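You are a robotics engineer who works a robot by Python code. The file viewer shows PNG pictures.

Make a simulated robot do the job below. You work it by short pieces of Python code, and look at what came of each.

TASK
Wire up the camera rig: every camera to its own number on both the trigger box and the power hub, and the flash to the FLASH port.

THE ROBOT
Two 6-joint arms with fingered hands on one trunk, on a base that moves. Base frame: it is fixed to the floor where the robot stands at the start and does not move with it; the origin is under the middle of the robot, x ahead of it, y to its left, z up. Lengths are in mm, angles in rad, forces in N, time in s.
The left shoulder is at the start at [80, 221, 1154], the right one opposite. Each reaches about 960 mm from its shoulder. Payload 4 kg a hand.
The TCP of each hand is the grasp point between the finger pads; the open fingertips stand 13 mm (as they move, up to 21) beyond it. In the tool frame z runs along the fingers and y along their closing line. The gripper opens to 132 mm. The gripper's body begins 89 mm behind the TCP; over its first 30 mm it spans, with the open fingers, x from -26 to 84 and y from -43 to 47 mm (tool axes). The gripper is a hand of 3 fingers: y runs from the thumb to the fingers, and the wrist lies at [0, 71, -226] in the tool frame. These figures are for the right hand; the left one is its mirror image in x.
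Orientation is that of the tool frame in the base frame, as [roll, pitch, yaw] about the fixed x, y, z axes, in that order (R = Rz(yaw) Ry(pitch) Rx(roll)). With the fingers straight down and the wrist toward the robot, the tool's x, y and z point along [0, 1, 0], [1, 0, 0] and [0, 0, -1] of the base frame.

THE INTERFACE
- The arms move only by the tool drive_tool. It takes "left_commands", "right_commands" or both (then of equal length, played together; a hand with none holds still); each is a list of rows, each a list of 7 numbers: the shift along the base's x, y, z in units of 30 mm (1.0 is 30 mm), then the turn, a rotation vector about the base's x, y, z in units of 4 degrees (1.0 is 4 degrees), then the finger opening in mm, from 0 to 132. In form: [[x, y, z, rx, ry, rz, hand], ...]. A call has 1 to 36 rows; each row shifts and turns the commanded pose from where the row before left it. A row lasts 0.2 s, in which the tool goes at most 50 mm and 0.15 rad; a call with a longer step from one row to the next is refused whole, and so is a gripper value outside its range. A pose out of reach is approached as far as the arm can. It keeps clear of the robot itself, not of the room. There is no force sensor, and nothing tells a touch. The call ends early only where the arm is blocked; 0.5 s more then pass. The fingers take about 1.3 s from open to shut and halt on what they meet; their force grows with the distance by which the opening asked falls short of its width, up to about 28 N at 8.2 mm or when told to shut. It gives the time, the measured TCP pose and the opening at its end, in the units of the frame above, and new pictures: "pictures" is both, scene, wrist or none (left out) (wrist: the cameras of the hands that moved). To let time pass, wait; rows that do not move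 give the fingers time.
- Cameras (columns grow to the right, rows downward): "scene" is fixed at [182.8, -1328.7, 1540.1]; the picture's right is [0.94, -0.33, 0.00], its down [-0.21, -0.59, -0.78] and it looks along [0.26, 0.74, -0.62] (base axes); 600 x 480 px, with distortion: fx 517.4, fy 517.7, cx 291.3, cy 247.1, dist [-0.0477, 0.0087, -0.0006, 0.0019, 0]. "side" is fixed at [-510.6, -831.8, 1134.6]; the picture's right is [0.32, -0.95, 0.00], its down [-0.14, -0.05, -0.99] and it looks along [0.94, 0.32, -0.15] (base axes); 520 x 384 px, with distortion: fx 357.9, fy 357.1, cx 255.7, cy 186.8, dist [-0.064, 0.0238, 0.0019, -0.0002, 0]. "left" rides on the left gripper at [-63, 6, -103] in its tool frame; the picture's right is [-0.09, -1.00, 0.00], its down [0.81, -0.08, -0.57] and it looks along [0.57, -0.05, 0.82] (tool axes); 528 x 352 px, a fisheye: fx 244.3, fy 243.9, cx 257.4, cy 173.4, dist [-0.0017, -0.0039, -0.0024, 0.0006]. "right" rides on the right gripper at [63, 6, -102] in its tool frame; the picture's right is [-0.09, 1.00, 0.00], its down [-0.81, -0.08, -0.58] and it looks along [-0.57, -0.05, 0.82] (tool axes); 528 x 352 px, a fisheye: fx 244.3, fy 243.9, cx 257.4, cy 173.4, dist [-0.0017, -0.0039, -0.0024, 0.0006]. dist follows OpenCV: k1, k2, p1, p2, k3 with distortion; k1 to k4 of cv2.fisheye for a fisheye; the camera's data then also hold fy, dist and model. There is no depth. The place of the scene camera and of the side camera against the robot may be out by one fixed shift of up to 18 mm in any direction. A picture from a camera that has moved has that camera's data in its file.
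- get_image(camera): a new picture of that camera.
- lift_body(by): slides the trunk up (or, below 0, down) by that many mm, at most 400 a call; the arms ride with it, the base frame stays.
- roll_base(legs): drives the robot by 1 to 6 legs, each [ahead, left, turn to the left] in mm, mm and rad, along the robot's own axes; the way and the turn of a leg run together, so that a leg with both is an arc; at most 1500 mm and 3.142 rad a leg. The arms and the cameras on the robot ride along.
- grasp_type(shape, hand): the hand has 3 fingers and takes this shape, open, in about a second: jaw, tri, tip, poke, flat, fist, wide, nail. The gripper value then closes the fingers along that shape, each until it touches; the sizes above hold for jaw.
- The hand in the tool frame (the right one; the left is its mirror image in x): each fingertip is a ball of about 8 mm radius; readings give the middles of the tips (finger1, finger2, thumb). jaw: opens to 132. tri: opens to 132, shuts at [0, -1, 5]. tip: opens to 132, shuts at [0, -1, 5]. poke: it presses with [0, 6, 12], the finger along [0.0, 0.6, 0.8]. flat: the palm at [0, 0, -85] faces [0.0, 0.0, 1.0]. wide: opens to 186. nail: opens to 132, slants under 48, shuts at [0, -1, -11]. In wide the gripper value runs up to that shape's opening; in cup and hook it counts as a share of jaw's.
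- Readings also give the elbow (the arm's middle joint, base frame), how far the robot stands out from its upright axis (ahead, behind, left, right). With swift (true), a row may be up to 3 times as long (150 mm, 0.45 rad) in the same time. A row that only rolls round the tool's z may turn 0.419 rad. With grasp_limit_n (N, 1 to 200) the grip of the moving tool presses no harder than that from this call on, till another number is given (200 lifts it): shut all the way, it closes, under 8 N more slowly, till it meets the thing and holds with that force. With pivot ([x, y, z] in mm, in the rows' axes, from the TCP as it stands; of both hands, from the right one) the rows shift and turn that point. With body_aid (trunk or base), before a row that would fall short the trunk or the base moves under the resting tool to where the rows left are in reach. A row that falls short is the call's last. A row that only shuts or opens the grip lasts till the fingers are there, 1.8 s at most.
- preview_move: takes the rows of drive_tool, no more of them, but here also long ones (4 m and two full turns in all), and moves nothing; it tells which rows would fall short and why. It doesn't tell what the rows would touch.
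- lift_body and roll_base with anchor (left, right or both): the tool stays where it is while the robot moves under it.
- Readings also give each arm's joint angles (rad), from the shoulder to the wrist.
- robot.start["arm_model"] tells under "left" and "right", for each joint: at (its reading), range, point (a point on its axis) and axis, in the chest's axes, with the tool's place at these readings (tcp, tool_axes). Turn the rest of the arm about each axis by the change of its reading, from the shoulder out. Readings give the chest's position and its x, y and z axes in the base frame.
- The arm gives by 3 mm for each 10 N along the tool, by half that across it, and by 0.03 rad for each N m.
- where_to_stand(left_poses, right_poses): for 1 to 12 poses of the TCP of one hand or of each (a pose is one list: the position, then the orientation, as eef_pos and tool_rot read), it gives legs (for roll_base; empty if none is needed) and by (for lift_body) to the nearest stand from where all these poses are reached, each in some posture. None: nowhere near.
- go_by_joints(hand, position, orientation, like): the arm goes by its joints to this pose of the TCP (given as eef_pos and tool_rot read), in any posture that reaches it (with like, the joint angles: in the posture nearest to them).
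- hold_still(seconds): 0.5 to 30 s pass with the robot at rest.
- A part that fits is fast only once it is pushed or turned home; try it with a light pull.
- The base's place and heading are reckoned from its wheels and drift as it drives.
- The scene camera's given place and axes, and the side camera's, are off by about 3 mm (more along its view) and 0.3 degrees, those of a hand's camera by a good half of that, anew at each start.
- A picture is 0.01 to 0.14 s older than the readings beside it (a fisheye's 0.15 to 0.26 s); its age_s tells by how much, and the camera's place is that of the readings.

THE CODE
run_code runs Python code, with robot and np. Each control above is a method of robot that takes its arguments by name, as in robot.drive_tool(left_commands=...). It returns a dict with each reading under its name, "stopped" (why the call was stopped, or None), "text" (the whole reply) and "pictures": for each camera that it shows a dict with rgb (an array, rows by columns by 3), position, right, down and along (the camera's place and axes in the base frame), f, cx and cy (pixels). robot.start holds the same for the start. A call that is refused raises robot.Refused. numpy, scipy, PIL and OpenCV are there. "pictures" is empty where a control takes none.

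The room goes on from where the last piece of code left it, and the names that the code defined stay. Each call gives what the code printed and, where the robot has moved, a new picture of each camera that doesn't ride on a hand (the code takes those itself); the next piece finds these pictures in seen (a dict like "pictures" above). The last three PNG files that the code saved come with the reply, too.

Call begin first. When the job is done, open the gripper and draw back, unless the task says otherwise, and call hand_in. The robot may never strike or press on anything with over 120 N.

Request:
begin()

```text
The code runs in /workdir/runs/start0.
time_s: 0.0
left_eef_pos: [575.1, 399.9, 625.2]
left_tool_rot: [2.669, -0.167, 1.611]
left_finger_gap: 131.9
left_shape: jaw
left_fingertips: [[-11.7, 74.5, 5.4], [11.9, 73.5, 4.6], [-0.1, -75.3, 4.5]]
left_joint angles: [0.3, 0.265, 0.0, 1.567, -0.234, -2.0, -0.323]
left_elbow: [209.6, 259.7, 803.2]
right_eef_pos: [95.9, -880.9, 1207.6]
right_tool_rot: [-3.139, -0.001, 1.571]
right_finger_gap: 131.8
right_shape: jaw
right_fingertips: [[12.0, 73.7, 5.3], [-12.3, 74.1, 5.1], [-0.6, -75.2, 3.1]]
right_joint angles: [1.445, 1.897, 0.0, 0.155, -0.782, -2.009, -1.806]
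right_elbow: [121.7, -563.0, 1308.4]
trunk travel left (down, up): [-407.0, 433.0]
robot x, y, heading: [0.6, -3.3, 0.001]
stands out: [654.0, 290.0, 423.0, 931.0]
chest position: [2.2, -1.7, 1153.7]
chest axes: [[1.0, 0.0, -0.0017], [0.0, 1.0, 0.0016], [0.0017, -0.0016, 1.0]]
at 0 s; pictures: scene, side
```

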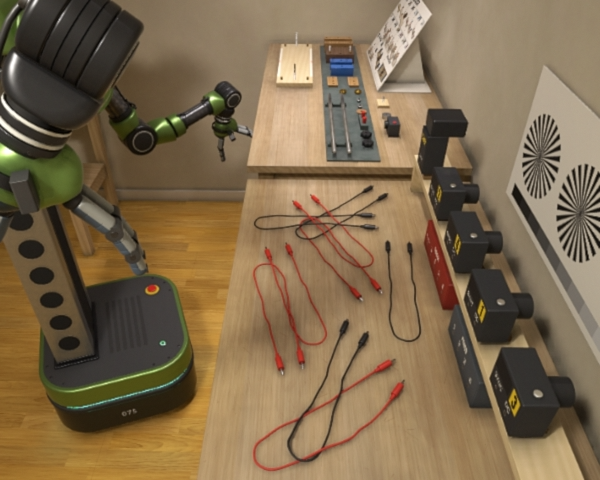

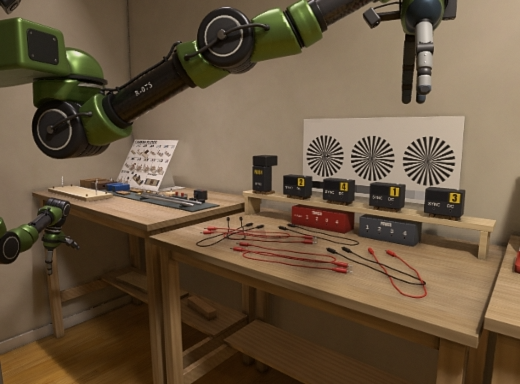

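```python
import numpy as np, cv2
from PIL import Image
print(robot.start.keys())
print(robot.start['arm_model'])
for k,v in robot.start['pictures'].items():
    print(k,{a:b for a,b in v.items() if a!='rgb'})
def up(im,s,name,box=None):
    if box is not None: im=im[box[1]:box[3],box[0]:box[2]]
    Image.fromarray(cv2.resize(np.ascontiguousarray(im),None,fx=s,fy=s,interpolation=cv2.INTER_CUBIC)).save(name)
P=robot.start['pictures']
up(P['scene']['rgb'],3,'a.png',(200,90,600,480))
up(P['side']['rgb'],4,'b.png',(170,130,520,330))
r=robot.get_image(camera='right')
print(r.keys())
print(r['text'])
up(r['pictures']['right']['rgb'],2,'c.png')
```

```text
dict_keys(['stopped', 'text', 'time_s', 'left_eef_pos', 'left_tool_rot', 'left_finger_gap', 'left_shape', 'left_fingertips', 'left_joint angles', 'left_elbow', 'right_eef_pos', 'right_tool_rot', 'right_finger_gap', 'right_shape', 'right_fingertips', 'right_joint angles', 'right_elbow', 'trunk travel left (down, up)', 'robot x, y, heading', 'stands out', 'chest position', 'chest axes', 'pictures', 'arm_model'])
{'left': {'at': [0.30037, 0.26546, 0.0, 1.56765, -0.2344, -2.00032, -0.32201], 'range': [[-1.8675, 1.8675], [-1.15192, 2.16421], [0.0, 0.0], [0.03491, 2.56563], [-2.86234, 2.86234], [-2.00713, 2.00713], [-3.00197, 3.00197]], 'point': [[77.9, 222.9, 103.5], [78.1, 222.7, -0.1], [106.4, 231.3, -108.6], [207.6, 262.1, -351.9], [318.0, 296.3, -360.0], [532.4, 362.8, -299.5], [516.6, 373.3, -366.8]], 'axis': [[-0.0017, 0.0016, 1.0], [0.2959, -0.9552, 0.0021], [0.0, 0.0, 0.0], [0.2959, -0.9552, 0.0021], [-0.9221, -0.2862, -0.2603], [0.3457, -0.9116, -0.2223], [0.226, -0.149, 0.9627]], 'slides': [False, False, False, False, False, False, False], 'tcp': [571.5, 402.2, -529.3], 'tool_axes': [[-0.0397, 0.986, 0.162], [0.8909, -0.0385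, 0.4526], [0.4525, 0.1623, -0.8769]]}, 'right': {'at': [1.44478, 1.89717, 0.0, 0.15533, -0.78138, -2.0094, -1.80642], 'range': [[-1.8675, 1.8675], [-1.15192, 2.16421], [0.0, 0.0], [0.03491, 2.56563], [-2.86234, 2.86234], [-2.00713, 2.00713], [-3.00197, 3.00197]], 'point': [[77.9, -218.8, 104.2], [78.1, -218.9, 0.6], [91.4, -324.6, 36.9], [120.9, -559.0, 157.5], [135.3, -672.6, 174.7], [161.0, -876.9, 282.9], [116.2, -877.1, 229.2]], 'axis': [[0.0017, -0.0016, -1.0], [-0.9921, -0.1257, -0.0014], [0.0, 0.0, 0.0], [-0.9921, -0.1257, -0.0014], [0.1106, -0.8784, 0.465], [-0.7464, 0.2355, 0.6224], [-0.6411, -0.0036, -0.7675]], 'slides': [False, False, False, False, False, False, False], 'tcp': [90.8, -877.9, 57.1], 'tool_axes': [[-0.0007, 1.0, -0.0041], [1.0, 0.0007, 0.0022], [0.0022, -0.0041, -1.0]]}}
scene {'position': array([  182.8, -1328.7,  1540.1]), 'right': array([ 0.9445, -0.3286,  0.    ]), 'down': array([-0.2054, -0.5903, -0.7806]), 'along': array([ 0.2565,  0.7373, -0.625 ]), 'f': 517.4, 'cx': 291.3, 'cy': 247.1, 'fy': 517.7, 'dist': array([-0.0477,  0.0087, -0.0006,  0.0019,  0.    ]), 'model': 'radial', 'age_s': 0.09}
right {'position': array([ 100.8, -819.7, 1310.5]), 'right': array([ 0.9958, -0.0916, -0.0013]), 'down': array([-0.0742, -0.8146,  0.5753]), 'along': array([-0.0538, -0.5728, -0.8179]), 'f': 244.3, 'cx': 257.4, 'cy': 173.4, 'fy': 243.9, 'dist': array([-0.0017, -0.0039, -0.0024,  0.0006]), 'model': 'fisheye', 'age_s': 0.2}
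left {'position': array([536. , 321.1, 706.5]), 'right': array([-0.8856, -0.0505, -0.4617]), 'down': array([-0.3568,  0.7103,  0.6067]), 'along': array([ 0.2973,  0.7021, -0.647 ]), 'f': 244.3, 'cx': 257.4, 'cy': 173.4, 'fy': 243.9, 'dist': array([-0.0017, -0.0039, -0.0024,  0.0006]), 'model': 'fisheye', 'age_s': 0.177}
side {'position': array([-510.6, -831.8, 1134.6]), 'right': array([ 0.3215, -0.9469,  0.    ]), 'down': array([-0.1429, -0.0485, -0.9885]), 'along': array([ 0.9361,  0.3178, -0.1509]), 'f': 357.9, 'cx': 255.7, 'cy': 186.8, 'fy': 357.1, 'dist': array([-0.064 ,  0.0238,  0.0019, -0.0002,  0.    ]), 'model': 'radial', 'age_s': 0.064}
dict_keys(['stopped', 'text', 'taken', 'pictures'])
taken
at 0 s; pictures: a.png, b.png, c.png
```

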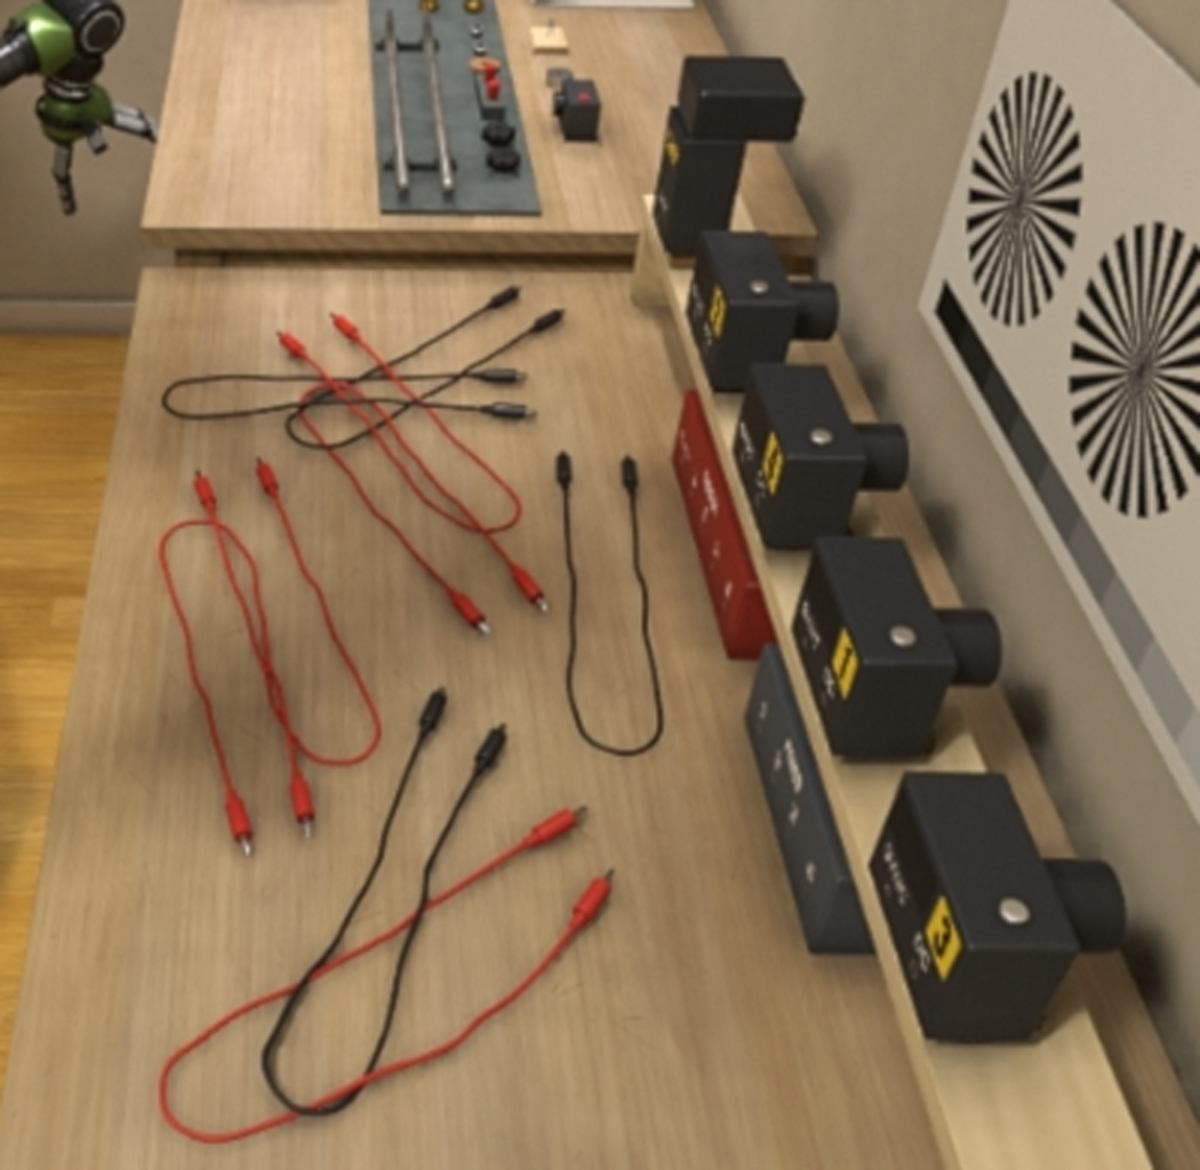

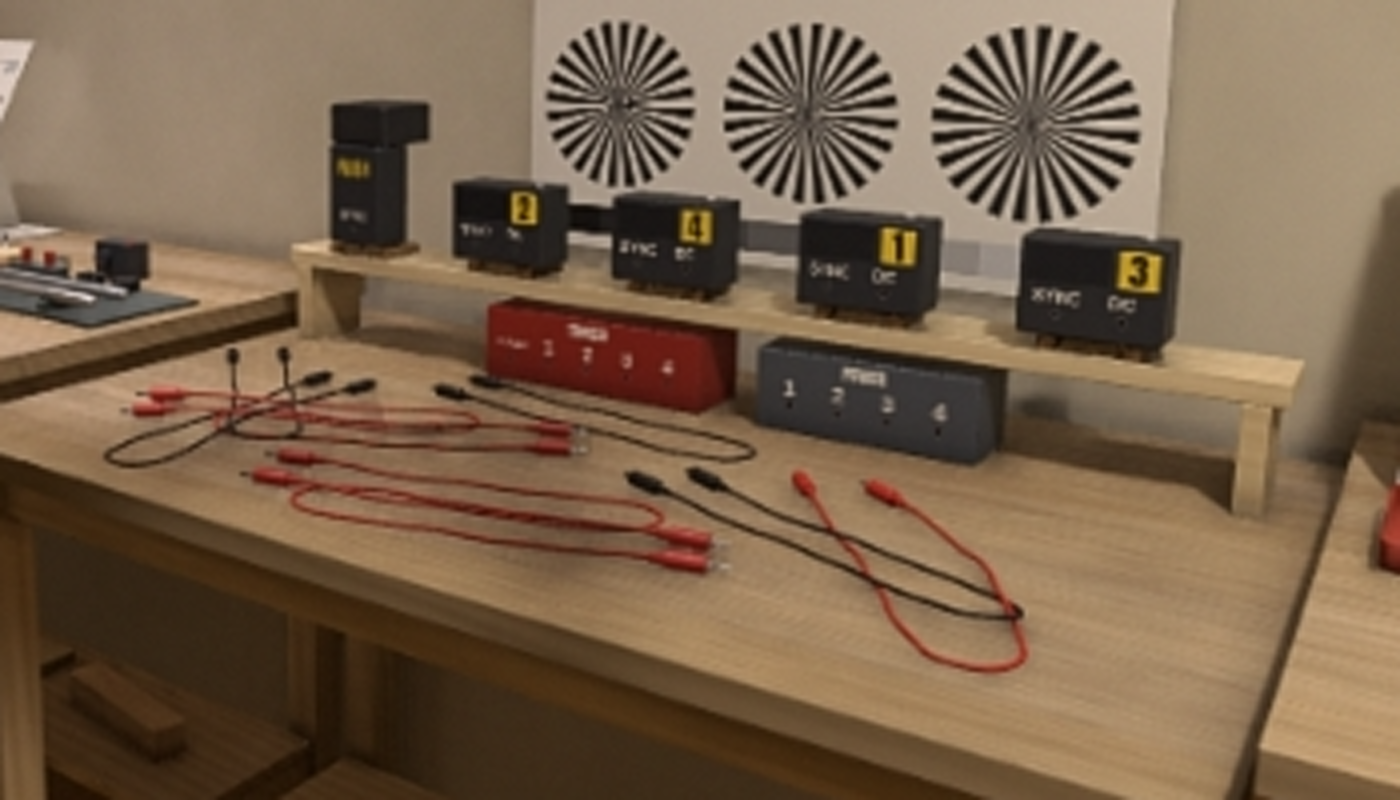

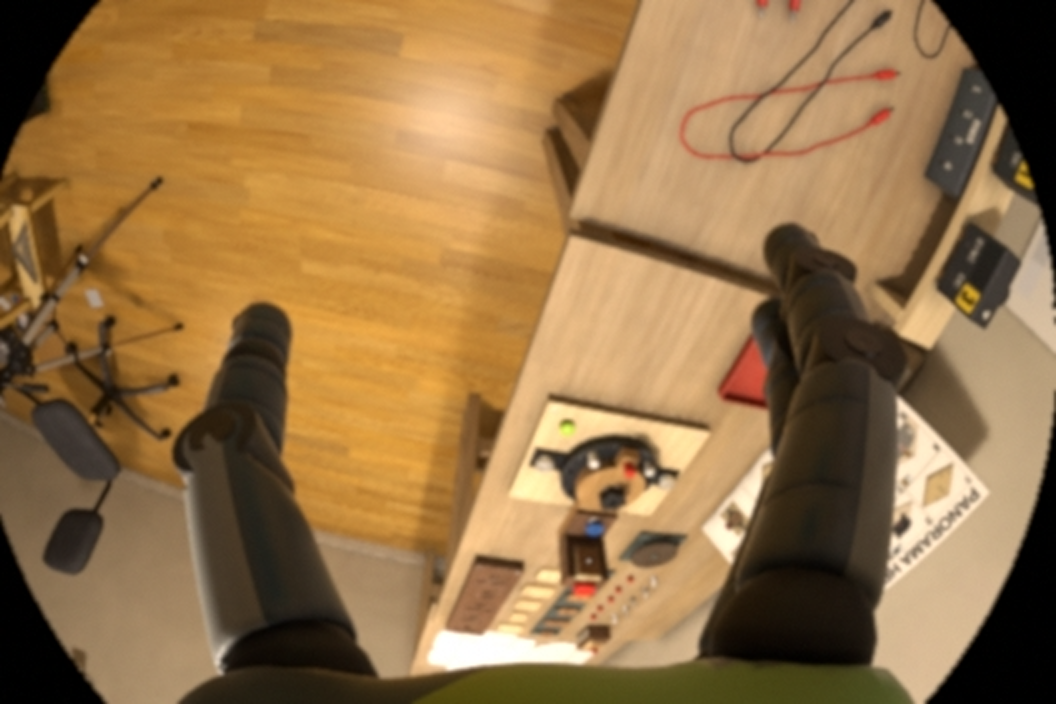

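```python
from scipy.spatial.transform import Rotation as Rot
from scipy.optimize import least_squares
np.set_printoptions(precision=2,suppress=True,linewidth=160)
def Kmat(c): return np.array([[c['f'],0,c['cx']],[0,c['fy'],c['cy']],[0,0,1.]])
def camR(c):
    R=np.array([c['right'],c['down'],c['along']],float)
    u,s,vt=np.linalg.svd(R); return u@vt
def ray(c,uv):
    uv=np.array(uv,float).reshape(-1,1,2)
    if c['model']=='fisheye':
        x=(uv[:,0,0]-c['cx'])/c['f']; y=(uv[:,0,1]-c['cy'])/c['fy']
        rd=np.hypot(x,y); th=rd.copy(); k=c['dist']
        for _ in range(20):
            th=rd/(1+k[0]*th**2+k[1]*th**4+k[2]*th**6+k[3]*th**8)
        s=np.sin(th)/np.maximum(rd,1e-9)
        d=np.stack([x*s,y*s,np.cos(th)],1)
    else:
        n=cv2.undistortPoints(uv,Kmat(c),np.array(c['dist'],float)).reshape(-1,2)
        d=np.c_[n,np.ones(len(n))]; d/=np.linalg.norm(d,axis=1)[:,None]
    d=d@camR(c)
    return d[0] if len(d)==1 else d
def proj(c,X):
    X=np.array(X,float); one=X.ndim==1
    p=(X.reshape(-1,3)-c['position'])@camR(c).T
    if c['model']=='fisheye':
        r=np.hypot(p[:,0],p[:,1]); th=np.arctan2(r,p[:,2]); k=c['dist']
        td=th*(1+k[0]*th**2+k[1]*th**4+k[2]*th**6+k[3]*th**8)
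        uv=np.stack([c['cx']+c['f']*td*p[:,0]/np.maximum(r,1e-9),c['cy']+c['fy']*td*p[:,1]/np.maximum(r,1e-9)],1)
    else:
        uv=cv2.projectPoints(p.reshape(-1,1,3),np.zeros(3),np.zeros(3),Kmat(c),np.array(c['dist'],float))[0].reshape(-1,2)
    return uv[0] if one else uv
def tri(obs):
    A=np.zeros((3,3));b=np.zeros(3)
    for c,uv in obs:
        d=ray(c,uv);M=np.eye(3)-np.outer(d,d);A+=M;b+=M@c['position']
    X=np.linalg.solve(A,b)
    return X,[round(float(np.linalg.norm(proj(c,X)-np.array(uv))),1) for c,uv in obs]
def onz(c,uv,z):
    d=ray(c,uv); 
    if d.ndim==1: return c['position']+d*(z-c['position'][2])/d[2]
    return c['position']+d*((z-c['position'][2])/d[:,2])[:,None]
sc,sd=P['scene'],P['side']
A=lambda x,y:((x+.5)/3-.5+200,(y+.5)/3-.5+90)
B=lambda x,y:((x+.5)/4-.5+170,(y+.5)/4-.5+130)
pairs={'redplug1':((240,815),(685,560)),'redplug2':((301,798),(688,538)),'blk1':((432,710),(645,483)),'blk2':((490,750),(705,479)),
'red3':((553,828),(802,484)),'red4':((592,898),(883,491)),'r5':((205,490),(273,476)),'r6':((266,476),(297,456)),
'b3':((503,298),(233,356)),'lab3':((942,935),(1138,271)),'lab1':((845,662),(898,246)),'lab4':((773,463),(695,226)),'lab2':((717,312),(524,208)),
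'pow4':((810,872),(939,412)),'pow1':((763,709),(789,388)),'powcorner':((810,948),(975,463)),'trigcorner':((730,656),(697,411))}
for k,(a,b) in pairs.items(): print(k,*tri([(sc,A(*a)),(sd,B(*b))]))
```

```text
redplug1 [ 358.68 -759.58  797.6 ] [1.1, 0.8]
redplug2 [ 398.11 -758.15  797.05] [0.7, 0.5]
blk1 [ 502.53 -717.6   796.38] [0.7, 0.5]
blk2 [ 523.81 -759.24  796.17] [0.2, 0.1]
red3 [ 532.96 -827.52  796.48] [0.2, 0.1]
red4 [ 529.56 -882.44  798.72] [0.7, 0.4]
r5 [ 430.69 -456.17  796.63] [0.5, 0.4]
r6 [ 479.27 -456.63  797.46] [0.5, 0.4]
b3 [ 762.06 -283.24  796.1 ] [0.1, 0.0]
lab3 [  592.11 -1047.27   956.79] [0.8, 0.4]
lab1 [ 652.08 -889.13  956.34] [0.2, 0.1]
lab4 [ 712.7  -729.52  955.04] [0.1, 0.1]
lab2 [ 771.47 -570.74  955.29] [0.3, 0.1]
pow4 [ 637.99 -925.81  830.48] [0.1, 0.1]
pow1 [ 681.24 -811.96  829.79] [0.6, 0.3]
powcorner [ 629.39 -952.18  795.92] [1.1, 0.6]
trigcorner [ 712.03 -736.78  794.74] [0.2, 0.1]
at 0 s; pictures: none, as the robot has not moved
```

```python
TH=np.radians(-20.6)
U=np.array([np.cos(TH),np.sin(TH),0]);V=np.array([-np.sin(TH),np.cos(TH),0]);Z=np.array([0,0,1.])
RT=np.stack([U,V,Z],1)
def toT(X): return np.array(X,float)@RT
def frT(X): return np.array(X,float)@RT.T
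def ortho(c,z,u0,u1,v0,v1,s,name=None,grid=100):
    # top view: u up, v left
    us=u1-np.arange(int((u1-u0)*s))/s; vs=v1-np.arange(int((v1-v0)*s))/s
    uu,vv=np.meshgrid(us,vs,indexing='ij')
    X=frT(np.stack([uu.ravel(),vv.ravel(),np.full(uu.size,z)],1))
    uv=proj(c,X).reshape(uu.shape+(2,)).astype(np.float32)
    im=cv2.remap(c['rgb'],uv[...,0],uv[...,1],cv2.INTER_CUBIC)
    if grid:
        for u in np.arange(np.ceil(u0/grid)*grid,u1,grid):
            y=int((u1-u)*s); cv2.line(im,(0,y),(12,y),(0,0,255),1); cv2.putText(im,str(int(u)),(14,y+4),0,.45,(0,0,255),1)
            for v in np.arange(np.ceil(v0/grid)*grid,v1,grid):
                cv2.drawMarker(im,(int((v1-v)*s),y),(0,0,255),cv2.MARKER_CROSS,7,1)
        for v in np.arange(np.ceil(v0/grid)*grid,v1,grid):
            x=int((v1-v)*s); cv2.putText(im,str(int(v)),(x-15,14),0,.45,(0,0,255),1)
    if name: Image.fromarray(im).save(name)
    return im
ortho(sc,796,400,1150,-1000,150,1.2,'a.png')
for k,(a,b) in pairs.items(): print(k,toT(tri([(sc,A(*a)),(sd,B(*b))])[0]))
print(toT(sc['position']),toT(sd['position']))
up(P['left']['rgb'],2,'b.png')
```

```text
redplug1 [ 603.   -584.81  797.6 ]
redplug2 [ 639.4  -569.6   797.05]
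blk1 [ 722.88 -494.9   796.38]
blk2 [ 757.45 -526.4   796.17]
red3 [ 790.04 -587.09  796.48]
red4 [ 806.18 -639.7   798.72]
r5 [ 563.65 -275.47  796.63]
r6 [ 609.29 -258.81  797.46]
b3 [812.99   2.99 796.1 ]
lab3 [ 922.72 -771.97  956.79]
lab1 [ 923.22 -602.85  956.34]
lab4 [ 923.8  -432.11  955.04]
lab2 [ 922.95 -262.81  955.29]
pow4 [ 922.94 -642.14  830.48]
pow1 [ 923.37 -520.35  829.79]
powcorner [ 924.16 -669.85  795.92]
trigcorner [ 925.73 -439.15  794.74]
[  638.6  -1179.43  1540.1 ] [-185.29 -958.26 1134.6 ]
at 0 s; pictures: a.png, b.png
```

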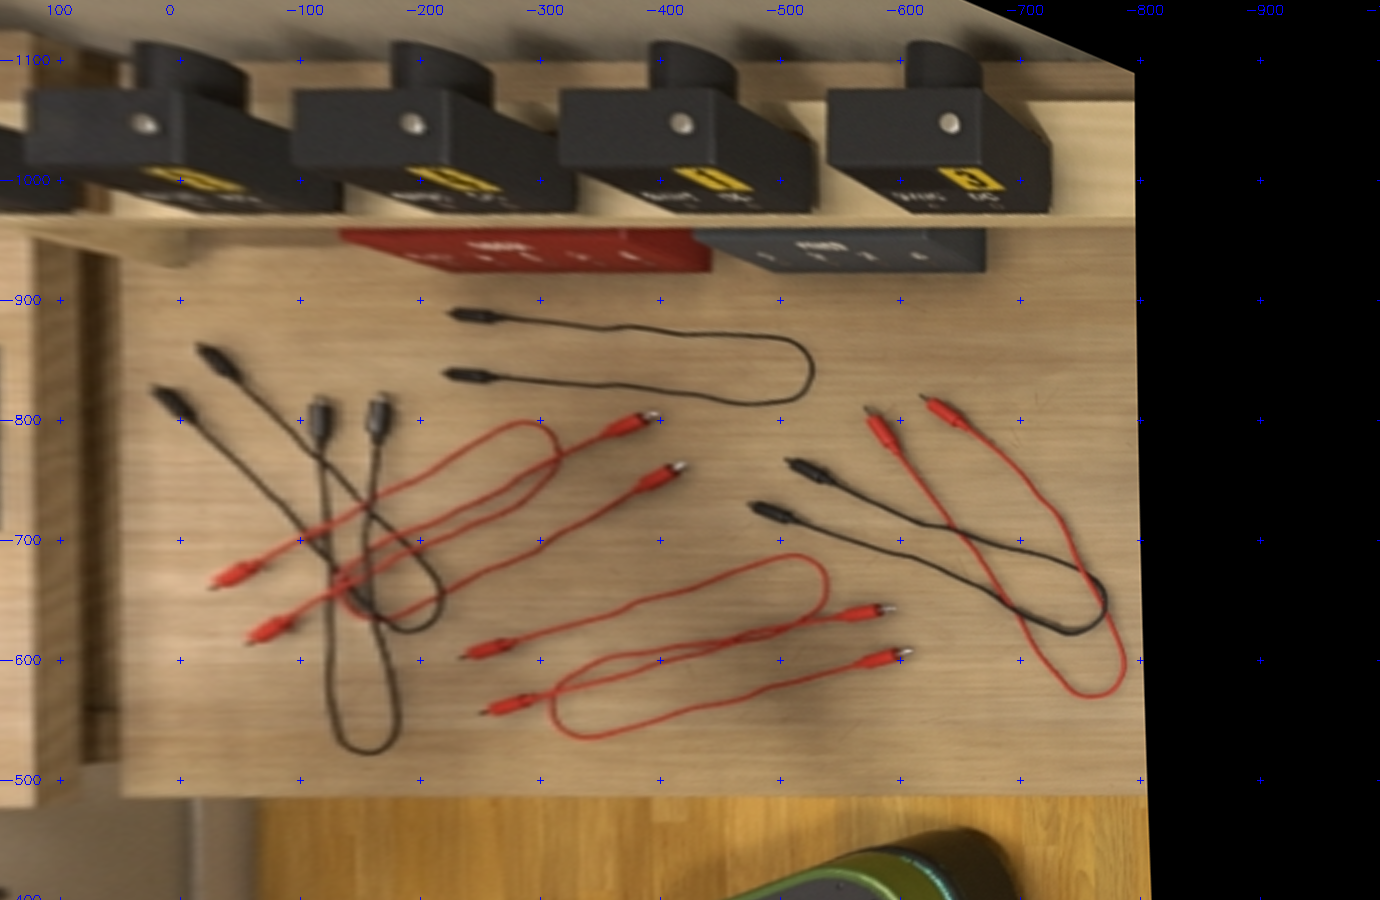

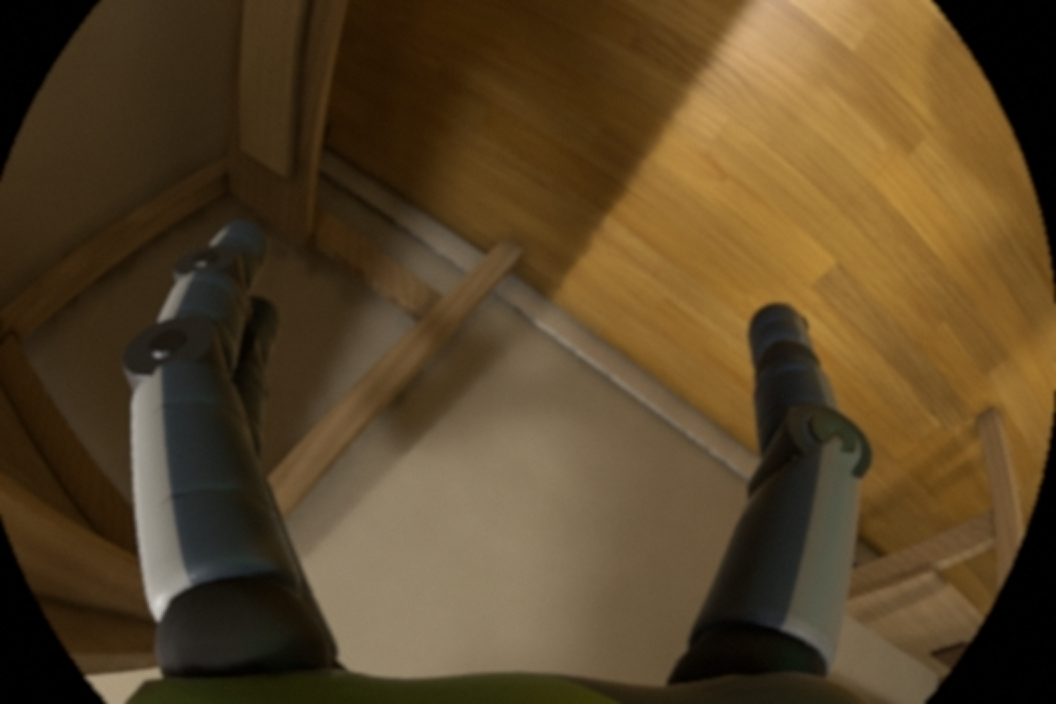

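```python
AM=robot.start['arm_model']
S=dict(robot.start)
def upd(r):
    global S
    for k,v in r.items():
        if k not in('pictures',): S[k]=v
    return r
def rpy2R(r): return Rot.from_euler('xyz',r).as_matrix()
def R2rpy(R): return Rot.from_matrix(R).as_euler('xyz')
def pose(h): return np.array(S[h+'_eef_pos'],float),rpy2R(S[h+'_tool_rot'])
def orth(R):
    u,s,vt=np.linalg.svd(R); return u@vt
def rod(a,t):
    K=np.array([[0,-a[2],a[1]],[a[2],0,-a[0]],[-a[1],a[0],0]]); return np.eye(3)+np.sin(t)*K+(1-np.cos(t))*K@K
JI=[0,1,3,4,5,6]
MD={h:dict(ax=[np.array(a)/max(np.linalg.norm(a),1e-9) for a in AM[h]['axis']],pt=np.array(AM[h]['point']),at=np.array(AM[h]['at']),tcp=np.array(AM[h]['tcp']),R=orth(np.array(AM[h]['tool_axes']).T),rg=np.array(AM[h]['range'])) for h in('left','right')}
def chest(): return np.array(S['chest position'],float),orth(np.array(S['chest axes'],float).T)
def fk(h,q,ch=None,full=False):
    m=MD[h]; R=np.eye(3);t=np.zeros(3);pts=[];axs=[]
    cp,cR=ch if ch is not None else chest()
    for i in JI:
        pts.append(cp+cR@(R@m['pt'][i]+t)); axs.append(cR@R@m['ax'][i])
        Ri=rod(m['ax'][i],q[i]-m['at'][i]); ti=m['pt'][i]-Ri@m['pt'][i]
        t=R@ti+t;R=R@Ri
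    p=cp+cR@(R@m['tcp']+t);Rt=cR@R@m['R']
    return (p,Rt,np.array(pts),np.array(axs)) if full else (p,Rt)
def ik(h,p,R,q0,ch=None,it=40):
    q=np.array(q0,float);rg=MD[h]['rg']
    ch=ch if ch is not None else chest()
    for _ in range(it):
        pp,RR,pts,axs=fk(h,q,ch,True)
        e=np.r_[(p-pp)/300,Rot.from_matrix(R@RR.T).as_rotvec()]
        if np.linalg.norm(e)<1e-4: break
        J=np.r_[np.cross(axs,pp-pts).T/300,axs.T]
        dq=J.T@np.linalg.solve(J@J.T+1e-4*np.eye(6),e)
        n=np.abs(dq).max()
        if n>.4: dq*=.4/n
        q[JI]+=dq; q=np.clip(q,rg[:,0],rg[:,1])
    return q,np.linalg.norm(e)
def margin(h,q):
    rg=MD[h]['rg']; return np.minimum(q-rg[:,0],rg[:,1]-q)[JI].min()
def ikall(h,p,R,ch=None):
    out=[]
    for q4 in(-2,-.7,.7,2):
        for q5 in(-1,1):
            for q6 in(-2,0,2):
                q,e=ik(h,p,R,[0,.5,0,1.3,q4,q5,q6],ch)
                if e<2e-3 and not any(np.abs(q-o).max()<.05 for o in out): out.append(q)
    return out
for h in('left','right'):
    p,R=fk(h,S[h+'_joint angles']); print(h,p,pose(h)[0],np.degrees(Rot.from_matrix(R@pose(h)[1].T).as_rotvec()))
def gripR(h,yaw,tilt=0):
    # pin direction: yaw (deg) from U toward V; fingers lean forward by tilt; hand camera behind the plug
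    y=np.radians(yaw);a=np.radians(tilt)
    d=U*np.cos(y)+V*np.sin(y)
    z=d*np.sin(a)-Z*np.cos(a); f=d*np.cos(a)+Z*np.sin(a)
    x=-f if h=='right' else f
    return np.stack([x,np.cross(z,x),z],1)
def chT(u,v,z): return frT([u,v,z]),RT
for zc in(1150,1300):
  ch=chT(130,-400,zc)
  for h,pt,yaw,tilt in [('right',[900,-640,815],0,15),('right',[900,-240,815],0,15),('right',[900,-780,915],0,15),('right',[900,-100,915],0,15),('right',[720,-495,797],70,0),('right',[565,-275,797],110,0),('right',[620,-70,797],120,0),('right',[813,0,797],45,0),('left',[603,-585,797],-75,0),('left',[755,-400,797],-65,0),('left',[900,-240,815],0,15),('left',[900,-640,815],0,15),('left',[900,-780,915],0,15)]:
    print(zc,h,pt,yaw,[q[JI] for q in ikall(h,frT(pt),gripR(h,yaw,tilt),ch)])
```

```text
left [572.63 400.9  623.57] [575.1 399.9 625.2] [-0.19 -0.09 -0.12]
right [  92.8  -879.79 1209.07] [  95.9 -880.9 1207.6] [-0.21 -0.14 -0.  ]
1150 right [900, -640, 815] 0 [array([-0.08,  0.85,  1.13, -0.73, -1.73, -1.61]), array([-0.08,  0.85,  1.13,  2.42,  1.73,  1.53])]
1150 right [900, -240, 815] 0 []
1150 right [900, -780, 915] 0 [array([ 0.14,  0.99,  1.17, -0.66, -1.74, -1.88]), array([0.14, 0.98, 1.17, 2.48, 1.74, 1.27])]
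1150 right [900, -100, 915] 0 []
1150 right [720, -495, 797] 70 [array([-0.32,  0.42,  1.87, -0.41, -1.7 , -2.65]), array([-0.32,  0.42,  1.87,  2.73,  1.7 ,  0.49])]
1150 right [565, -275, 797] 110 [array([-0.83,  0.34,  2.01, -0.31, -1.7 , -2.8 ]), array([-0.83,  0.34,  2.01,  2.84,  1.7 ,  0.34])]
1150 right [620, -70, 797] 120 [array([-0.97,  0.8 ,  1.2 , -0.29, -1.36, -2.72]), array([-0.97,  0.8 ,  1.2 ,  2.85,  1.36,  0.42])]
1150 right [813, 0, 797] 45 []
1150 left [603, -585, 797] -75 [array([-0.92,  0.57,  1.61, -0.66, -1.82, -2.25]), array([-0.92,  0.57,  1.61,  2.48,  1.82,  0.89])]
1150 left [755, -400, 797] -65 [array([-0.48,  0.59,  1.58, -0.54, -1.68, -2.42]), array([-0.48,  0.59,  1.58,  2.6 ,  1.68,  0.72])]
1150 left [900, -240, 815] 0 [array([-0.21,  0.89,  1.06, -0.76, -1.79, -1.5 ]), array([-0.21,  0.89,  1.05,  2.39,  1.78,  1.64])]
1150 left [900, -640, 815] 0 []
1150 left [900, -780, 915] 0 []
1300 right [900, -640, 815] 0 [array([-0.08,  0.79,  0.81, -0.72, -1.44, -1.36]), array([-0.08,  0.79,  0.81,  2.42,  1.44,  1.79])]
1300 right [900, -240, 815] 0 []
1300 right [900, -780, 915] 0 [array([ 0.14,  0.82,  1.03, -0.65, -1.5 , -1.69]), array([0.14, 0.82, 1.03, 2.49, 1.5 , 1.45])]
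1300 right [900, -100, 915] 0 []
1300 right [720, -495, 797] 70 [array([-0.32,  0.26,  1.64, -0.42, -1.34, -2.49]), array([-0.32,  0.26,  1.64,  2.72,  1.34,  0.65])]
1300 right [565, -275, 797] 110 [array([-0.83,  0.16,  1.77, -0.31, -1.31, -2.67]), array([-0.83,  0.16,  1.77,  2.83,  1.31,  0.47])]
1300 right [620, -70, 797] 120 [array([-0.97,  0.73,  0.88, -0.34, -0.99, -2.6 ]), array([-0.97,  0.73,  0.88,  2.8 ,  0.99,  0.54])]
1300 right [813, 0, 797] 45 []
1300 left [603, -585, 797] -75 [array([-0.92,  0.44,  1.37, -0.64, -1.52, -2.02]), array([-0.92,  0.44,  1.37,  2.5 ,  1.52,  1.12])]
1300 left [755, -400, 797] -65 [array([-0.48,  0.47,  1.33, -0.55, -1.36, -2.23]), array([-0.48,  0.47,  1.33,  2.59,  1.36,  0.91])]
1300 left [900, -240, 815] 0 [array([-0.21,  0.85,  0.69, -0.74, -1.49, -1.22]), array([-0.21,  0.85,  0.69,  2.4 ,  1.49,  1.92])]
1300 left [900, -640, 815] 0 []
1300 left [900, -780, 915] 0 []
at 0 s; pictures: none, as the robot has not moved
```

```python
GAP={'left':132.,'right':132.}
def rows_to(p0,R0,p1,R1,g0,g1,step=40.,rstep=7.,n=None):
    dp=np.array(p1)-p0; rv=np.degrees(Rot.from_matrix(R1@R0.T).as_rotvec())
    if n is None: n=max(1,int(np.ceil(max(np.linalg.norm(dp)/step,np.linalg.norm(rv)/rstep))))
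    return [list(map(float,np.r_[dp/n/30,rv/n/4,g1])) for i in range(n)]
def simpath(h,wps,ch=None,q=None,p=None,R=None,verbose=True):
    if q is None: q=np.array(S[h+'_joint angles']);p,R=pose(h)
    worst=9;emax=0
    for p1,R1 in wps:
        rv=Rot.from_matrix(R1@R.T).as_rotvec()
        n=max(2,int(max(np.linalg.norm(p1-p)/40,np.linalg.norm(rv)/.15))+1)
        for i in range(1,n+1):
            q,e=ik(h,p+(p1-p)*i/n,Rot.from_rotvec(rv*i/n).as_matrix()@R,q,ch)
            worst=min(worst,margin(h,q));emax=max(emax,e)
        p,R=p1,R1
        if verbose: print(toT(p),q[JI],'margin %.2f err %.3f'%(worst,emax))
    return q,worst,emax
p,R=pose('left');print(toT(p))
R1=Rot.from_rotvec(-V*np.radians(25)).as_matrix()@R
print(toT(R1.T))
simpath('left',[(p-U*80,R)])
r=robot.preview_move(left_commands=rows_to(p,R,p-U*80,R,132,132));print(r['text'])
for yaw in (-90,-60,-30,0,30):
    print(yaw,[q[JI] for q in ikall('left',frT([330,350,850]),gripR('left',yaw,0))])
print(S['left_joint angles'])
up(robot.get_image(camera='scene')['pictures']['scene']['rgb'],3,'a.png',(0,0,300,300))
```

```text
[397.63 576.67 625.2 ]
[[-0.42  0.91 -0.01]
 [ 0.58  0.28  0.77]
 [ 0.7   0.31 -0.64]]
[317.63 576.67 625.2 ] [ 0.41  0.11  1.77 -0.26 -2.01 -0.45] margin 0.00 err 0.024
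every row is in reach
left fingertips at the last pose, as now bent (base frame): [[567.0, 415.0, 651.0], [566.0, 439.0, 655.0], [433.0, 433.0, 587.0]]
-90 [array([ 0.05,  0.16,  2.51,  0.29, -1.99,  2.94]), array([ 0.05,  0.16,  2.51, -2.85,  1.99, -0.2 ])]
-60 []
-30 []
0 []
30 []
[0.3, 0.265, 0.0, 1.567, -0.234, -2.0, -0.323]
at 0 s; pictures: scene, side, a.png
```

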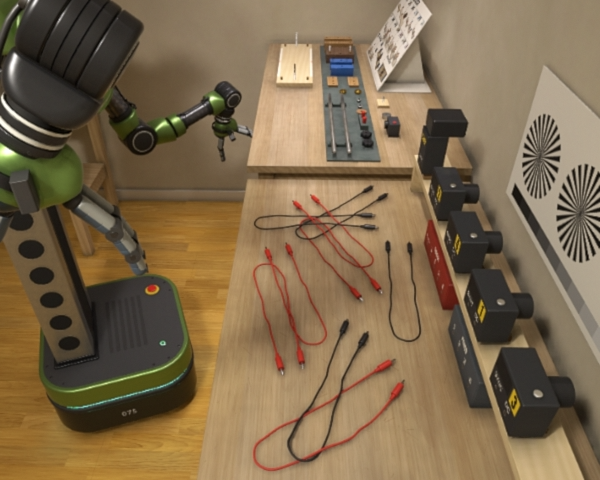

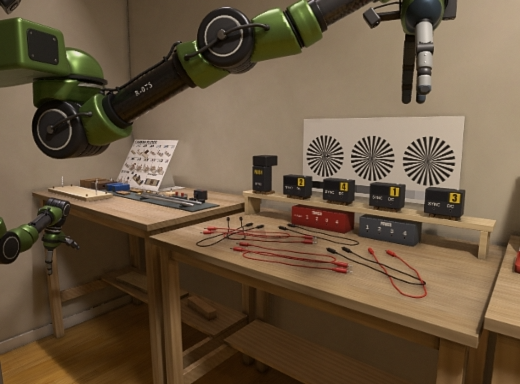

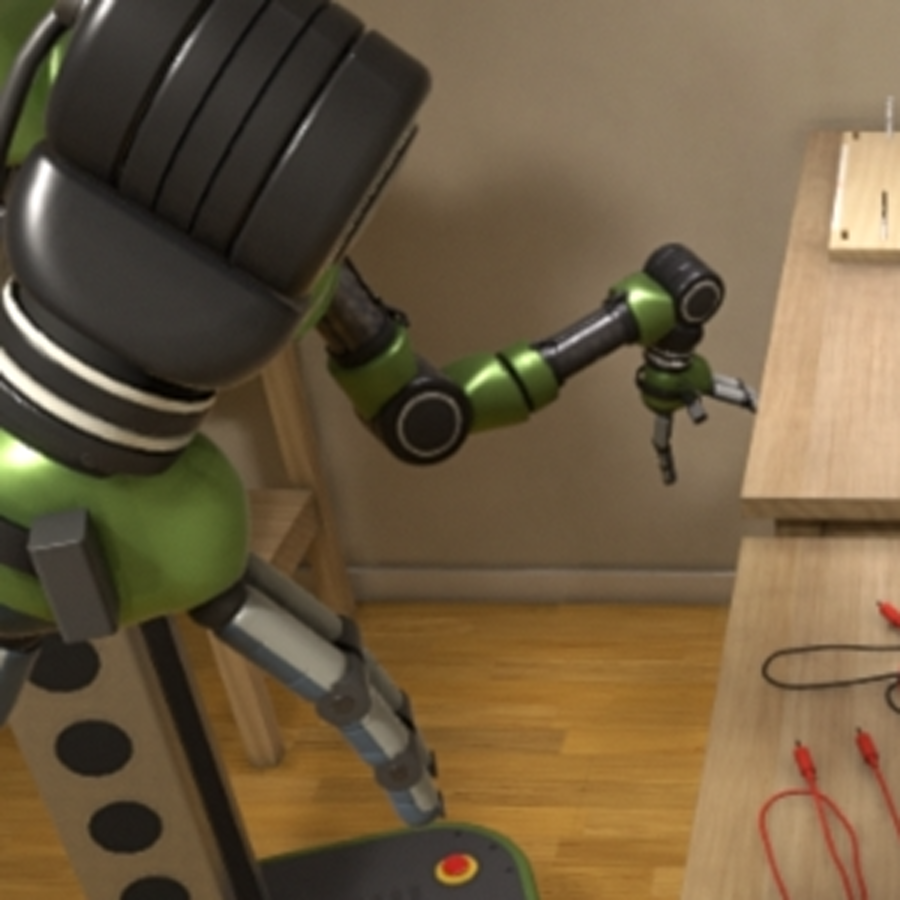

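```python
p,R=pose('left')
R1=Rot.from_rotvec(-V*np.radians(5)).as_matrix()@R
simpath('left',[(p-U*60,R1)])
r=upd(robot.drive_tool(left_commands=rows_to(p,R,p-U*60,R1,132,132,step=20)));print(r['text'])
r=upd(robot.lift_body(by=330));print(r['text'])
```

```text
[337.63 576.67 625.2 ] [ 0.41  0.11  1.77 -0.19 -1.96 -0.41] margin 0.02 err 0.000
time_s: 1.9
left_eef_pos: [517.9, 422.2, 623.4]
left_tool_rot: [2.588, -0.134, 1.621]
left_finger_gap: 131.9
left_shape: jaw
left_fingertips: [[-11.7, 74.5, 5.4], [11.9, 73.5, 4.6], [-0.1, -75.3, 4.5]]
left_joint angles: [0.417, 0.106, 0.0, 1.766, -0.19, -1.955, -0.419]
left_elbow: [152.1, 252.0, 787.3]
right_eef_pos: [95.6, -881.1, 1207.8]
right_tool_rot: [-3.139, -0.001, 1.571]
right_finger_gap: 131.8
right_shape: jaw
right_fingertips: [[12.0, 73.7, 5.3], [-12.3, 74.1, 5.1], [-0.6, -75.2, 3.1]]
right_joint angles: [1.445, 1.888, 0.0, 0.173, -0.785, -2.016, -1.813]
right_elbow: [121.8, -562.5, 1307.0]
left joints allow a turn about the tool's z of: [2.443, -3.491]
trunk travel left (down, up): [-407.0, 433.0]
robot x, y, heading: [0.6, -3.3, 0.001]
stands out: [596.0, 290.0, 450.0, 931.0]
chest position: [1.5, -1.7, 1154.7]
chest axes: [[1.0, 0.0, -0.0014], [0.0, 1.0, 0.0016], [0.0014, -0.0016, 1.0]]
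time_s: 6.1
left_eef_pos: [517.2, 422.1, 953.2]
left_tool_rot: [2.588, -0.134, 1.621]
left_finger_gap: 131.9
left_shape: jaw
left_fingertips: [[-11.7, 74.5, 5.4], [11.9, 73.5, 4.6], [-0.1, -75.3, 4.5]]
left_joint angles: [0.419, 0.105, 0.0, 1.763, -0.19, -1.951, -0.421]
left_elbow: [151.4, 254.3, 1116.4]
right_eef_pos: [94.6, -882.7, 1536.9]
right_tool_rot: [-3.139, -0.001, 1.571]
right_finger_gap: 131.8
right_shape: jaw
right_fingertips: [[12.0, 73.7, 5.3], [-12.3, 74.1, 5.1], [-0.6, -75.2, 3.1]]
right_joint angles: [1.445, 1.892, 0.0, 0.159, -0.782, -2.011, -1.808]
right_elbow: [122.3, -563.5, 1642.1]
trunk travel left (down, up): [-737.0, 103.0]
robot x, y, heading: [0.6, -3.3, 0.001]
stands out: [596.0, 290.0, 450.0, 932.0]
chest position: [1.7, -2.0, 1483.7]
chest axes: [[1.0, 0.0, -0.0014], [0.0, 1.0, 0.0016], [0.0014, -0.0016, 1.0]]
at 6 s; pictures: scene, side
```

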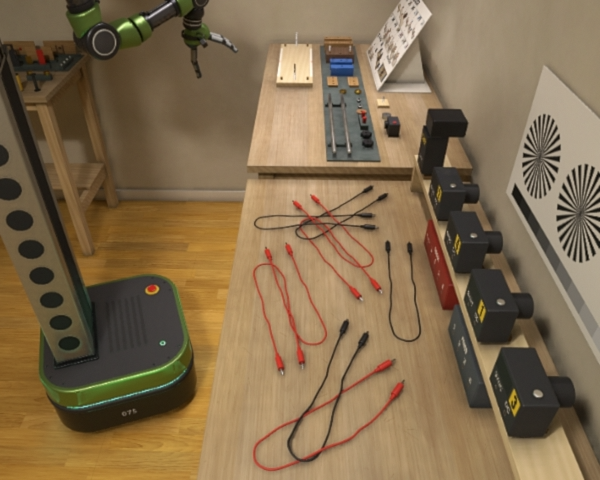

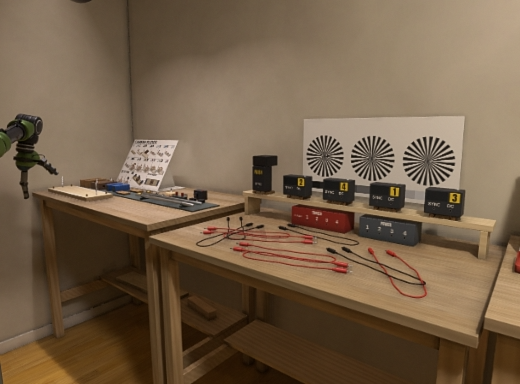

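```python
pl=np.array([540,300,1150.]);Rl=gripR('left',0,15)
pr=np.array([540,-300,1200.]);Rr=gripR('right',41,15)
print([q[JI] for q in ikall('left',pl,Rl)]);print([q[JI] for q in ikall('right',pr,Rr)])
simpath('left',[(pl,Rl)])
simpath('right',[(np.array([400,-700,1350.]),gripR('right',-20,10)),(pr,Rr)])
```

```text
[array([ 0.09,  0.26,  2.18, -0.54, -1.85, -2.23]), array([0.09, 0.26, 2.18, 2.6 , 1.84, 0.91])]
[array([ 0.09,  0.37,  2.22, -0.57, -1.97, -2.31]), array([0.09, 0.37, 2.22, 2.57, 1.97, 0.83])]
[ 399.92  470.81 1150.  ] [ 0.09  0.26  2.18 -0.54 -1.85 -2.23] margin 0.03 err 0.000
[ 620.71 -514.51 1350.  ] [ 0.89  1.05  1.53 -0.84 -2.01  3.  ] margin 0.00 err 2.578
[ 611.02  -90.82 1200.  ] [ 0.12  0.47  2.15 -0.55 -1.99  3.  ] margin 0.00 err 2.578
at 6 s; pictures: none, as the robot has not moved
```

```python
def gj(h,p,R,like=None):
    if like is None:
        qs=ikall(h,p,R); qs=[q for q in qs if q[5]<0] or qs
        like=qs[0]
    r=upd(robot.go_by_joints(hand=h,position=list(map(float,p)),orientation=list(map(float,R2rpy(R))),like=list(map(float,like))))
    print('gj',h,r['stopped'],toT(pose(h)[0]),np.array(S[h+'_joint angles'])[JI]); return r
r=gj('left',np.array([520,300,1100.]),Rl)
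r=gj('right',np.array([520,-300,1100.]),Rr)
print(r['text'])
```

```text
gj left None [ 381.78  463.35 1100.3 ] [ 0.1   0.12  2.19 -0.52 -1.72 -2.16]
gj right None [ 593.72  -97.65 1099.6 ] [ 0.09  0.12  2.19 -0.53 -1.73 -2.16]
time_s: 14.0
left_eef_pos: [519.9, 299.6, 1099.8]
left_tool_rot: [3.141, -0.262, -0.356]
left_finger_gap: 131.9
left_shape: jaw
left_fingertips: [[-11.7, 74.5, 5.4], [11.9, 73.5, 4.6], [-0.1, -75.3, 4.5]]
left_joint angles: [0.094, 0.113, 0.0, 2.192, -0.522, -1.724, -2.161]
left_elbow: [157.3, 229.8, 1117.3]
right_eef_pos: [521.4, -300.3, 1099.6]
right_tool_rot: [3.141, 0.259, -2.789]
right_finger_gap: 131.8
right_shape: jaw
right_fingertips: [[12.0, 73.7, 5.3], [-12.3, 74.1, 5.1], [-0.6, -75.2, 3.1]]
right_joint angles: [0.091, 0.117, 0.0, 2.19, -0.527, -1.73, -2.161]
right_elbow: [161.0, -227.0, 1118.9]
trunk travel left (down, up): [-737.0, 103.0]
robot x, y, heading: [0.6, -3.3, 0.001]
stands out: [561.0, 290.0, 384.0, 383.0]
chest position: [3.7, 0.6, 1486.2]
chest axes: [[1.0, 0.0, -0.0021], [0.0, 1.0, 0.0], [0.0021, 0.0, 1.0]]
at 14 s; pictures: scene, side
```

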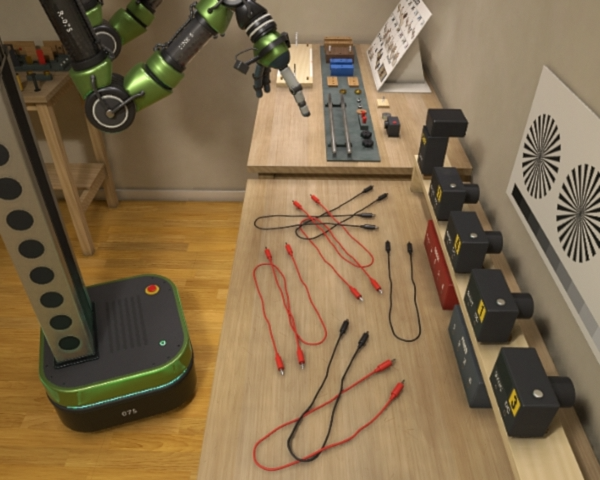

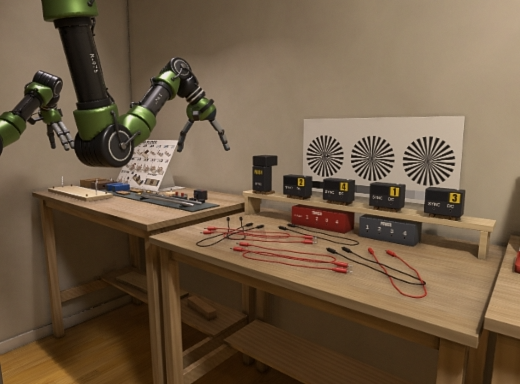

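```python
for uv in [(178,285),(193,350),(50,385)]: print(onz(sc,uv,250))
r=upd(robot.roll_base(legs=[[0,0,float(TH)-0.001],[120,-380,0]]));print(r['text'])
print(toT(pose('left')[0]),toT(pose('right')[0]))
```

```text
[246.64 119.75 250.  ]
[ 240.76 -201.76  250.  ]
[-198.36 -197.57  250.  ]
time_s: 18.1
left_eef_pos: [568.9, -308.6, 1099.5]
left_tool_rot: [-3.14, -0.264, -0.728]
left_finger_gap: 131.9
left_shape: jaw
left_fingertips: [[-11.7, 74.5, 5.4], [11.9, 73.5, 4.6], [-0.1, -75.3, 4.5]]
left_joint angles: [0.094, 0.113, 0.0, 2.19, -0.52, -1.724, -2.162]
left_elbow: [206.7, -244.6, 1119.6]
right_eef_pos: [350.8, -868.8, 1100.3]
right_tool_rot: [-3.142, 0.261, 3.123]
right_finger_gap: 131.8
right_shape: jaw
right_fingertips: [[12.0, 73.7, 5.3], [-12.3, 74.1, 5.1], [-0.6, -75.2, 3.1]]
right_joint angles: [0.091, 0.117, 0.0, 2.19, -0.527, -1.73, -2.162]
right_elbow: [42.9, -671.7, 1116.4]
trunk travel left (down, up): [-738.0, 102.0]
robot x, y, heading: [-21.2, -399.7, -0.375]
stands out: [562.0, 290.0, 383.0, 384.0]
chest position: [-22.2, -400.7, 1485.7]
chest axes: [[0.9316, -0.3635, -0.0023], [0.3635, 0.9316, 0.0008], [0.0019, -0.0016, 1.0]]
[ 641.1   -88.71 1099.5 ] [ 634.05 -689.82 1100.3 ]
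at 18 s; pictures: scene, side
```

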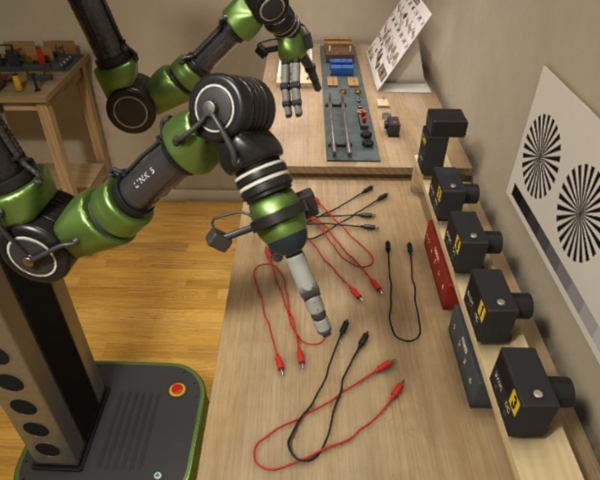

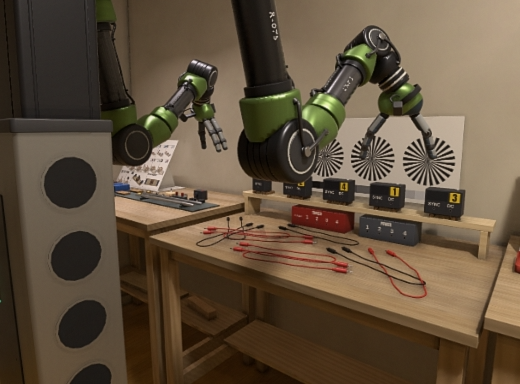

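```python
r=upd(robot.roll_base(legs=[[70,0,0.012]]));print(r['stopped'],S['robot x, y, heading'])
r=upd(robot.lift_body(by=-150));print(r['stopped'])
def drive(h,rows,**kw):
    r=None
    for i in range(0,len(rows),36):
        r=upd(robot.drive_tool(**{h+'_commands':rows[i:i+36]},**kw))
        if r['stopped']: print('STOPPED',r['stopped']);break
    return r
def mv(h,p,R=None,g=None,step=35.,rstep=6.,check=True,quiet=False,**kw):
    p0,R0=pose(h)
    if R is None: R=R0
    p=np.array(p,float)
    if g is not None: GAP[h]=float(g)
    if check:
        q,w,e=simpath(h,[(p,R)],verbose=False)
        if e>0.01: raise Exception('unreachable %s margin %.2f err %.3f q %s'%(h,w,e,q[JI]))
    r=drive(h,rows_to(p0,R0,p,R,None,GAP[h],step,rstep),**kw)
    p1,R1=pose(h)
    if not quiet: print(h,'at',toT(p1),'err',toT(p1-p),np.degrees(Rot.from_matrix(R1@R.T).as_rotvec()),'gap',S[h+'_finger_gap'],'t',S['time_s'])
    return r
def snap(h):
    c=robot.get_image(camera=h)['pictures'][h]
    if h in('left','right'): c['tcp'],c['R']=pose(h)
    return c
mv('right',frT([760,-600,930]),gripR('right',0,25))
mv('left',frT([760,-250,930]),gripR('left',0,25))
cr=snap('right');cl=snap('left')
up(cr['rgb'],2.5,'a.png');up(cl['rgb'],2.5,'b.png')
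```

```text
None [39.8, -421.7, -0.359]
None
right at [ 759.29 -600.66  928.  ] err [-0.71 -0.66 -2.  ] [-0.09 -0.01  0.19] gap 131.8 t 24.0
left at [ 759.4  -248.82  929.8 ] err [-0.6   1.18 -0.2 ] [ 0.02 -0.05 -0.24] gap 131.9 t 25.8
at 26 s; pictures: scene, side, a.png, b.png
```

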